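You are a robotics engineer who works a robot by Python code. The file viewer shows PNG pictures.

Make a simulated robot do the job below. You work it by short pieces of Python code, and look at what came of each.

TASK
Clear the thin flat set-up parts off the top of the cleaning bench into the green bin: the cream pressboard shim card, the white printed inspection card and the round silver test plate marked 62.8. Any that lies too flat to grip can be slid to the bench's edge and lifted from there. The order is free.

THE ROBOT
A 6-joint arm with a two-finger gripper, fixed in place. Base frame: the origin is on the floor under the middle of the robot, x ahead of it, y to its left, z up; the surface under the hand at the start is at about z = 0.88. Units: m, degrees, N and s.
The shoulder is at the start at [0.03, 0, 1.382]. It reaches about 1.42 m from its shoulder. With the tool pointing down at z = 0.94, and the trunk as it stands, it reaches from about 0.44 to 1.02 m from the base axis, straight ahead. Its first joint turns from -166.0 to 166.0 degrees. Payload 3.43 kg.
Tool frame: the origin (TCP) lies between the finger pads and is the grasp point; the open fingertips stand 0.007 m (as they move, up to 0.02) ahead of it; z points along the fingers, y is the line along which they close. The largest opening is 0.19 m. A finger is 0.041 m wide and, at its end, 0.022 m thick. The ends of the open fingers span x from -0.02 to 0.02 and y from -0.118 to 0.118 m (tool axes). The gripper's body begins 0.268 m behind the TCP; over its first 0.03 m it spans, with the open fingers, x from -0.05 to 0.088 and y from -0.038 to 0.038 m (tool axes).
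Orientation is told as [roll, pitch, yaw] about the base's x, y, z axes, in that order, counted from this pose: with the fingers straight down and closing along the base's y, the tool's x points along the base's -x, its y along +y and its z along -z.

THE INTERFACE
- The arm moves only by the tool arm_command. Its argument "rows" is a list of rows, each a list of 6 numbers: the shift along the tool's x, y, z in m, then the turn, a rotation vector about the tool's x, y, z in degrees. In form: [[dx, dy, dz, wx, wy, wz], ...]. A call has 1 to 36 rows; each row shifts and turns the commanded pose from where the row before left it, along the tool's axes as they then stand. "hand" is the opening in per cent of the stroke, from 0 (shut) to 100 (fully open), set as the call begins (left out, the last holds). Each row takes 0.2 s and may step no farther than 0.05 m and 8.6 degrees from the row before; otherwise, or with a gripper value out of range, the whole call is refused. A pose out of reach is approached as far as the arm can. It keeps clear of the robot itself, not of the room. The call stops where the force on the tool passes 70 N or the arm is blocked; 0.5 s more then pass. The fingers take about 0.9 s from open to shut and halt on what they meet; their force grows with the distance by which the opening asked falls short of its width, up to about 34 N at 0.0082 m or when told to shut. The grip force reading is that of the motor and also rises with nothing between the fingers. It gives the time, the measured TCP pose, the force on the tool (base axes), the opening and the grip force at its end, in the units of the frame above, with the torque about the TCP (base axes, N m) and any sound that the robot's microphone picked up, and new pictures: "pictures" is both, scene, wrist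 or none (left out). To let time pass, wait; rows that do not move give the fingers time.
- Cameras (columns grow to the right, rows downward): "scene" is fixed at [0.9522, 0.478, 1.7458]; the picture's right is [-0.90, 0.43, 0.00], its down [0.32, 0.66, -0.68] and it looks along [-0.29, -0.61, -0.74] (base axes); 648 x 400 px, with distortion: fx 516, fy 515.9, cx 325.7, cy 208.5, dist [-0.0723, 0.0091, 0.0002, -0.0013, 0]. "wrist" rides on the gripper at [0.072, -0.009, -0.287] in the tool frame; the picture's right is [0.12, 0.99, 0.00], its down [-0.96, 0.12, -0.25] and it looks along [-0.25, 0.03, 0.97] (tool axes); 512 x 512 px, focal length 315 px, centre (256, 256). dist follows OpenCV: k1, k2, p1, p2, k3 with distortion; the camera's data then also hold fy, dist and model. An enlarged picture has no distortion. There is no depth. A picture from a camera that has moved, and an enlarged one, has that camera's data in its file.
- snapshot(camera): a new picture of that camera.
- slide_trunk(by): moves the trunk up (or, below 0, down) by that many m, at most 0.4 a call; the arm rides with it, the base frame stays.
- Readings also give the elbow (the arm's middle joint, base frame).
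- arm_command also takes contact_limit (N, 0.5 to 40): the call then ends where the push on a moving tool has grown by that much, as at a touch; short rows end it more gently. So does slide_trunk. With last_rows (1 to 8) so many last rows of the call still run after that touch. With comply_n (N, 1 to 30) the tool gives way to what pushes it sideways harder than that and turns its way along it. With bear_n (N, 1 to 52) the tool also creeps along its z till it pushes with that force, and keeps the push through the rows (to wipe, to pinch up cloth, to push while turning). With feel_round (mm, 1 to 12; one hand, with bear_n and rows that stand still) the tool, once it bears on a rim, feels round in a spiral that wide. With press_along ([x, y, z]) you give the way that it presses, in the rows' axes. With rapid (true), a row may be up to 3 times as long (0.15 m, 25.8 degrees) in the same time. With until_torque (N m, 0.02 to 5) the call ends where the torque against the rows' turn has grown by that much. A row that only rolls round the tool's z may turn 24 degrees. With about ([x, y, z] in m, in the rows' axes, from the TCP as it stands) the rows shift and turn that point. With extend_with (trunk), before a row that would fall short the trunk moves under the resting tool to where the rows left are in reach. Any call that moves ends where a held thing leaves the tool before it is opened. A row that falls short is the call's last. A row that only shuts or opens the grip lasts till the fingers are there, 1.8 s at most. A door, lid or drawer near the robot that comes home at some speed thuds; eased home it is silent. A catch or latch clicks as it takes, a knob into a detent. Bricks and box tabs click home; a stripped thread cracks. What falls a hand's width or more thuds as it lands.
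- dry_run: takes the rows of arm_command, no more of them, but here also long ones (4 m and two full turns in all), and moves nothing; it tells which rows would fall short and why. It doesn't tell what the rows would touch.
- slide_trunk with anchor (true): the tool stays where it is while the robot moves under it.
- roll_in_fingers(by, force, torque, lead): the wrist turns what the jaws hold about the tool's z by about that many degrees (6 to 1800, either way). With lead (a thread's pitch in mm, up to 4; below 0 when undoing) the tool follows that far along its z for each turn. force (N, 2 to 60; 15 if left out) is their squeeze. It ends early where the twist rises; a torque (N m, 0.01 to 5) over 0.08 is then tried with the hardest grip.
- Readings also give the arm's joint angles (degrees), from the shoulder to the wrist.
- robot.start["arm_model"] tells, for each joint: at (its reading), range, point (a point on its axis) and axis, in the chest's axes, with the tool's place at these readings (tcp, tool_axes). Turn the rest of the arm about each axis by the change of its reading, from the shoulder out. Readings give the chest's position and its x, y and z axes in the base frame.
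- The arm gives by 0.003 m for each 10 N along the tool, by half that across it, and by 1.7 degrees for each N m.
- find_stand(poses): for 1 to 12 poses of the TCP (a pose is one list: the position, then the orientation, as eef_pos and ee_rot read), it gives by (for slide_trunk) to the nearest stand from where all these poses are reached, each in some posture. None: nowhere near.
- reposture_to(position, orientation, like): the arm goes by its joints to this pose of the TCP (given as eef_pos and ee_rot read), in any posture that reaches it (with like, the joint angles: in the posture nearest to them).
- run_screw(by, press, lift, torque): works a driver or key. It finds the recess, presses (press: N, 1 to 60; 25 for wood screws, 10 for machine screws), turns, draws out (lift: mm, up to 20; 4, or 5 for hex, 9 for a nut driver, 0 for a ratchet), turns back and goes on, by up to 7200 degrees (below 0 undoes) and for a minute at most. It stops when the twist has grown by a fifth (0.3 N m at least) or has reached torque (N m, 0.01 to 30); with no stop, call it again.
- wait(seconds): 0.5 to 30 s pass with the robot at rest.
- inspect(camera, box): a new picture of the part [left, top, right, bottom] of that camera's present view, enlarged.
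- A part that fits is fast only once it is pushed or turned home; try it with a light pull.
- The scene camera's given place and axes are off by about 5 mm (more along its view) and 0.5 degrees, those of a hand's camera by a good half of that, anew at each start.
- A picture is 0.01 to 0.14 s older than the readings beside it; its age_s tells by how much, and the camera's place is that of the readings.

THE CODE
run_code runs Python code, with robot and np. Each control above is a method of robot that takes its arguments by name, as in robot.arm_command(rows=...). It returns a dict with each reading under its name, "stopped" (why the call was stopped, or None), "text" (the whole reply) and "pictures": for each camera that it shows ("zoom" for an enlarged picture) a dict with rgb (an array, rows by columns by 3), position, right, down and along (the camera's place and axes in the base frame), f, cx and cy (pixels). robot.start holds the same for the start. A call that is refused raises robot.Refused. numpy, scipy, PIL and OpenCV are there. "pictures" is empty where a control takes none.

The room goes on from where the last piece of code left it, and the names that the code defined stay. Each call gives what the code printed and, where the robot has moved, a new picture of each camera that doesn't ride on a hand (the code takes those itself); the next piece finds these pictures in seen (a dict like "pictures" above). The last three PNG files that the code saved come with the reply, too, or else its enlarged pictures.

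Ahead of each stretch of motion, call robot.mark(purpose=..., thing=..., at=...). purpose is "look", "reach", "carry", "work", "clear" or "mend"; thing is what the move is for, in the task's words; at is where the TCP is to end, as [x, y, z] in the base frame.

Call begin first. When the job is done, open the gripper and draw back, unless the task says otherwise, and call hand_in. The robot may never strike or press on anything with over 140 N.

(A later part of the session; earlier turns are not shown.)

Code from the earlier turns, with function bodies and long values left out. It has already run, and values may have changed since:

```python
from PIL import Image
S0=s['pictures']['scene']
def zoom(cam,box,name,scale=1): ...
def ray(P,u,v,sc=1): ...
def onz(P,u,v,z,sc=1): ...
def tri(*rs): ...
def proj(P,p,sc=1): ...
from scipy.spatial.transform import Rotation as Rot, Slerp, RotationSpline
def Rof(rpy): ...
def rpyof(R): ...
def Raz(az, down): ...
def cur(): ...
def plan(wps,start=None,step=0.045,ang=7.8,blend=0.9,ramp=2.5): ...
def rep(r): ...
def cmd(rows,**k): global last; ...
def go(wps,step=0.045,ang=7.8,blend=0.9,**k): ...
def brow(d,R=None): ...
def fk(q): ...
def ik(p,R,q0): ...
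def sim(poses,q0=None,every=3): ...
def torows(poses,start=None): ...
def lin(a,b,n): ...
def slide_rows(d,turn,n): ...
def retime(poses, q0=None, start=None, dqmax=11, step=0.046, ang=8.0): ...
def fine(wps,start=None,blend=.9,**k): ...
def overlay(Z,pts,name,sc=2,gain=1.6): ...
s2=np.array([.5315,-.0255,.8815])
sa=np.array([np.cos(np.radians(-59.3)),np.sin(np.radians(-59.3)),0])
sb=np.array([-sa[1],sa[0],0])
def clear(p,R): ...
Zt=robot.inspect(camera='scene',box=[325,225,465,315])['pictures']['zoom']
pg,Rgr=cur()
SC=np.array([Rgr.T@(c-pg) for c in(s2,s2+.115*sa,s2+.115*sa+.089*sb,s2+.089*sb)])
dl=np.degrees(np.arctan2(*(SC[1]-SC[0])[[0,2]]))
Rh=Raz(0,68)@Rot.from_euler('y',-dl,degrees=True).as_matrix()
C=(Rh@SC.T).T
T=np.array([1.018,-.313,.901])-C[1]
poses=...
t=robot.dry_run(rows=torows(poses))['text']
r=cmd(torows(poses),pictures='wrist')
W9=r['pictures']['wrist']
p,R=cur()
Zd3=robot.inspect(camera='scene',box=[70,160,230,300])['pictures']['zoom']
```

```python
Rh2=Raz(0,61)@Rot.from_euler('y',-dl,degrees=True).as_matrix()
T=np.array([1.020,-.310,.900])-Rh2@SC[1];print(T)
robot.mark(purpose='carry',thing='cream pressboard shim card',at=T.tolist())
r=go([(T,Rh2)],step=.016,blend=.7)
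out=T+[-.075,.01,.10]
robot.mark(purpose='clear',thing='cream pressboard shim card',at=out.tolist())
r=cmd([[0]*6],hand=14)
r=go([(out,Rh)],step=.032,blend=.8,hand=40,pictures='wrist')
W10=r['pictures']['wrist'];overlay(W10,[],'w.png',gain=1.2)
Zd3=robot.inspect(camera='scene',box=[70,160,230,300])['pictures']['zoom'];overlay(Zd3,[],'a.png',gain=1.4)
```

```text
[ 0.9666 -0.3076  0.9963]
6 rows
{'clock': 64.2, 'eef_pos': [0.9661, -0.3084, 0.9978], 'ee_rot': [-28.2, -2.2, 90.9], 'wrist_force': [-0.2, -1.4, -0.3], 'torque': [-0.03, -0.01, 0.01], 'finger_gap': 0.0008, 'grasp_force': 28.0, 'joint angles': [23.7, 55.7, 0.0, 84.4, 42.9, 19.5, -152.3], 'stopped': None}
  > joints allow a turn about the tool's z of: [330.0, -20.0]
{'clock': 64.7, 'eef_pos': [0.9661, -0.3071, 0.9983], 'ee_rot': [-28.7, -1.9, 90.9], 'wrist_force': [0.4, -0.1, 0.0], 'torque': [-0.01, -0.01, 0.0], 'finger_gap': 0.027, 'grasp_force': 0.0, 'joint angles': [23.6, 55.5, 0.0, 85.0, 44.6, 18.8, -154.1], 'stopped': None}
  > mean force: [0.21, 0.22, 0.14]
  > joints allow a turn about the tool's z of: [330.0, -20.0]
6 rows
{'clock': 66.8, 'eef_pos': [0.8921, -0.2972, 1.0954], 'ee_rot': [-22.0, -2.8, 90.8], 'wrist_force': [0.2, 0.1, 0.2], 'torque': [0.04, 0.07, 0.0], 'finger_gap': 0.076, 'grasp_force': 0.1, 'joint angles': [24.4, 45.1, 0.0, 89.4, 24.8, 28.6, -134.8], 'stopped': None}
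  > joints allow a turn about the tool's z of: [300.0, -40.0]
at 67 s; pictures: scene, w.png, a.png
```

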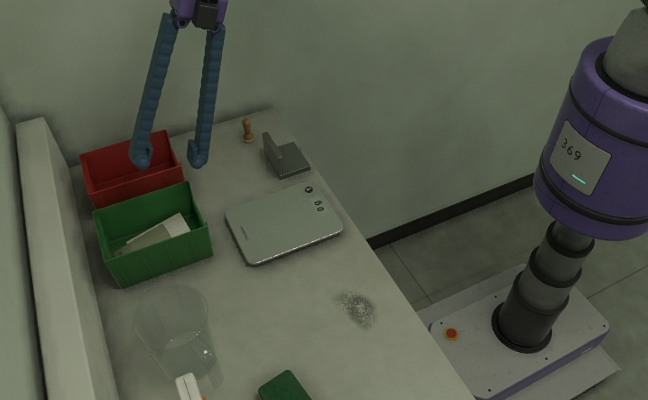

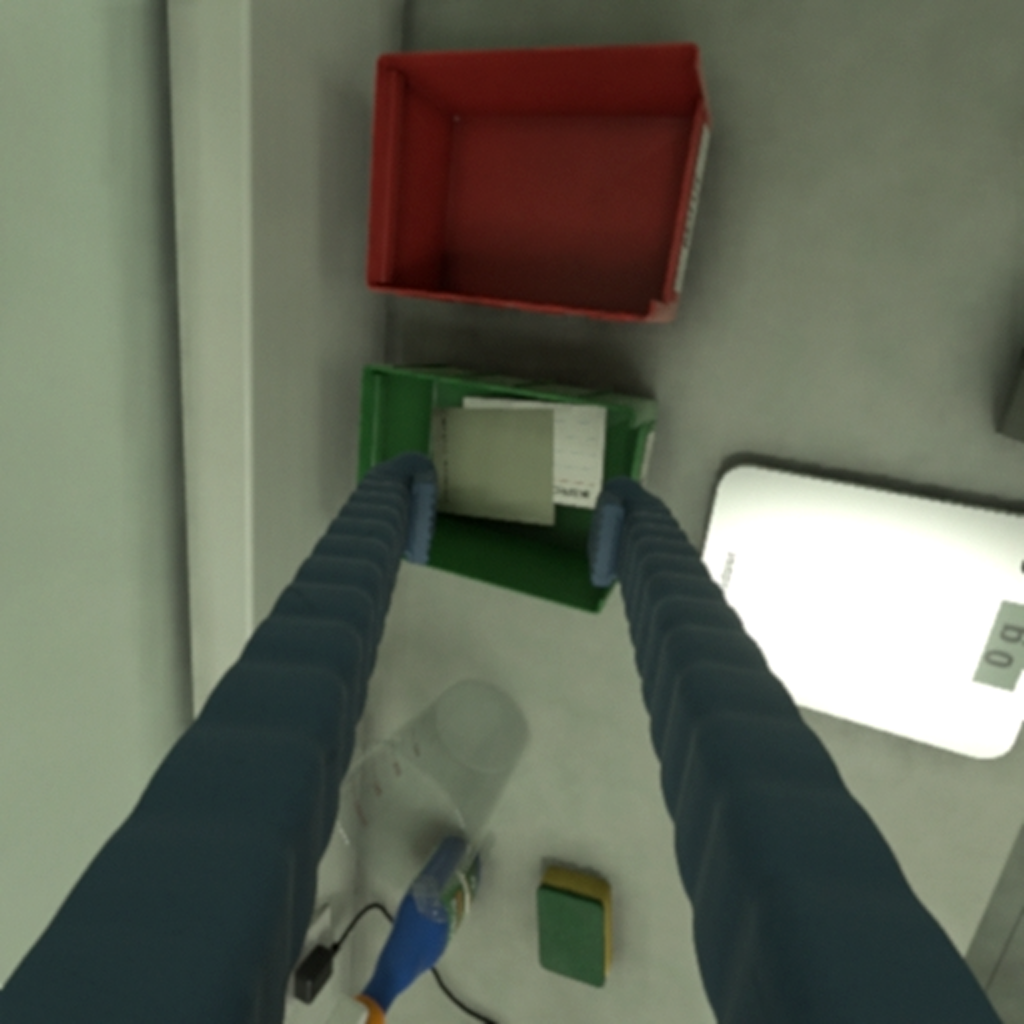

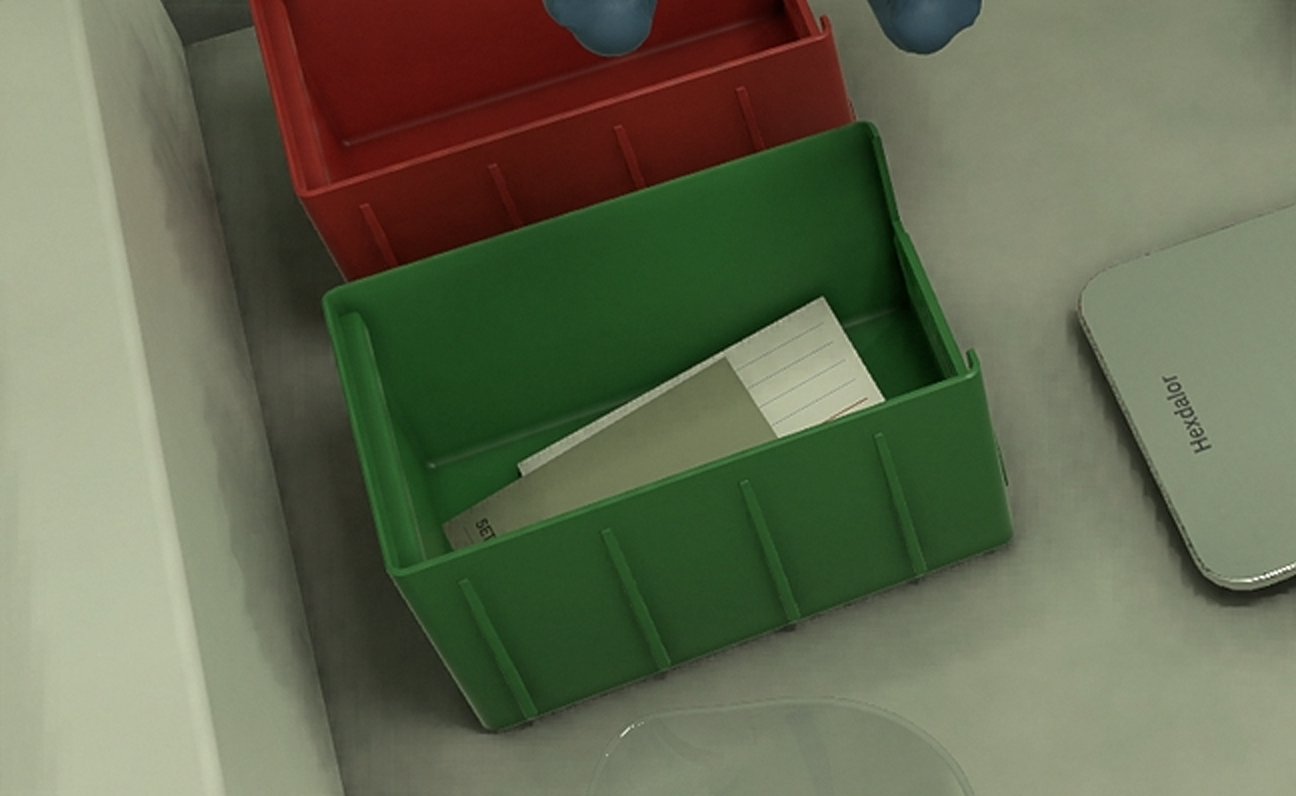

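```python
S1=robot.snapshot(camera='scene')['pictures']['scene']
a=S0['rgb'].astype(float);b=S1['rgb'].astype(float);b*=np.median(a)/np.median(b)
d=np.clip(abs(a-b)*4,0,255).astype(np.uint8)
Image.fromarray(d).resize((1296,800)).save('a.png')
Zd4=robot.inspect(camera='scene',box=[70,160,230,300])['pictures']['zoom'];print(np.abs(Zd4['rgb'].astype(float)-Zd3['rgb']).mean())
```

```text
0.7988928696982857
at 67 s; pictures: a.png
```

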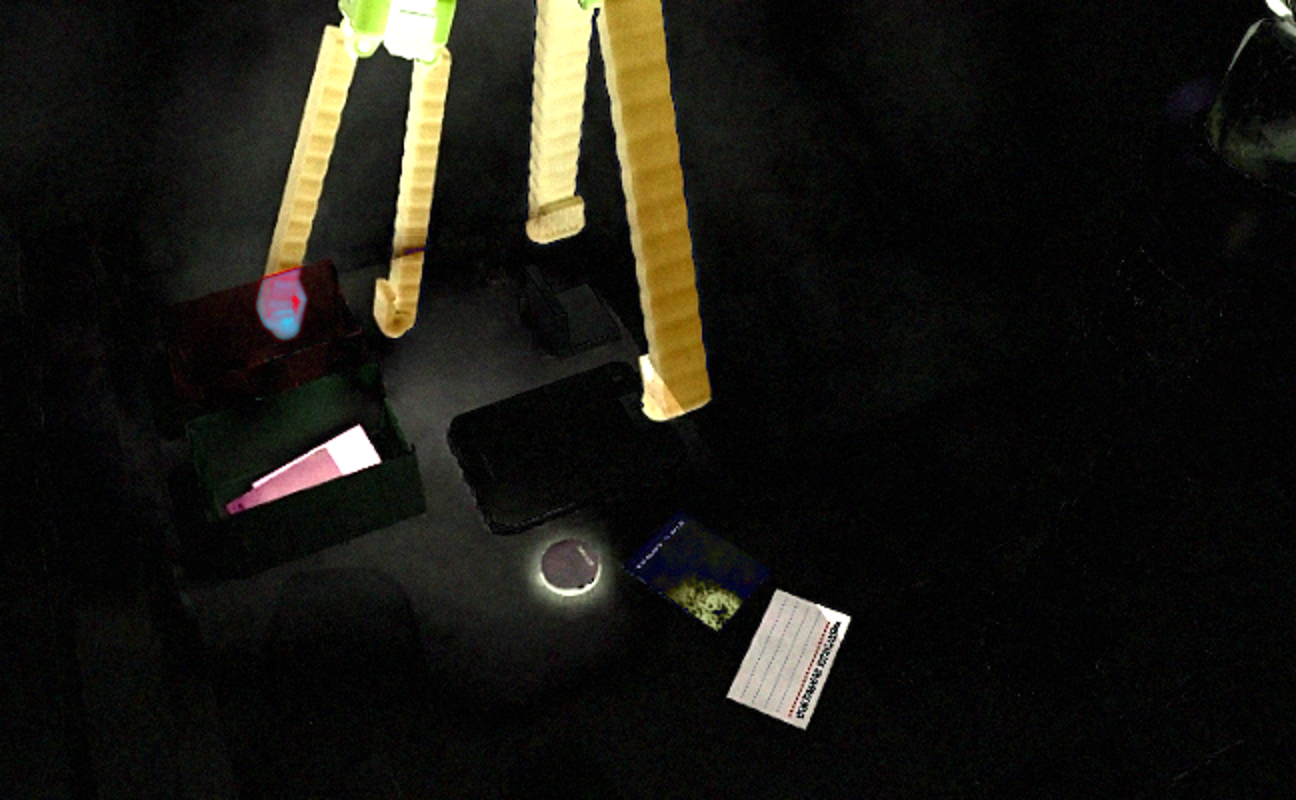

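Request:
hand_in()

```text
Handed in.
```

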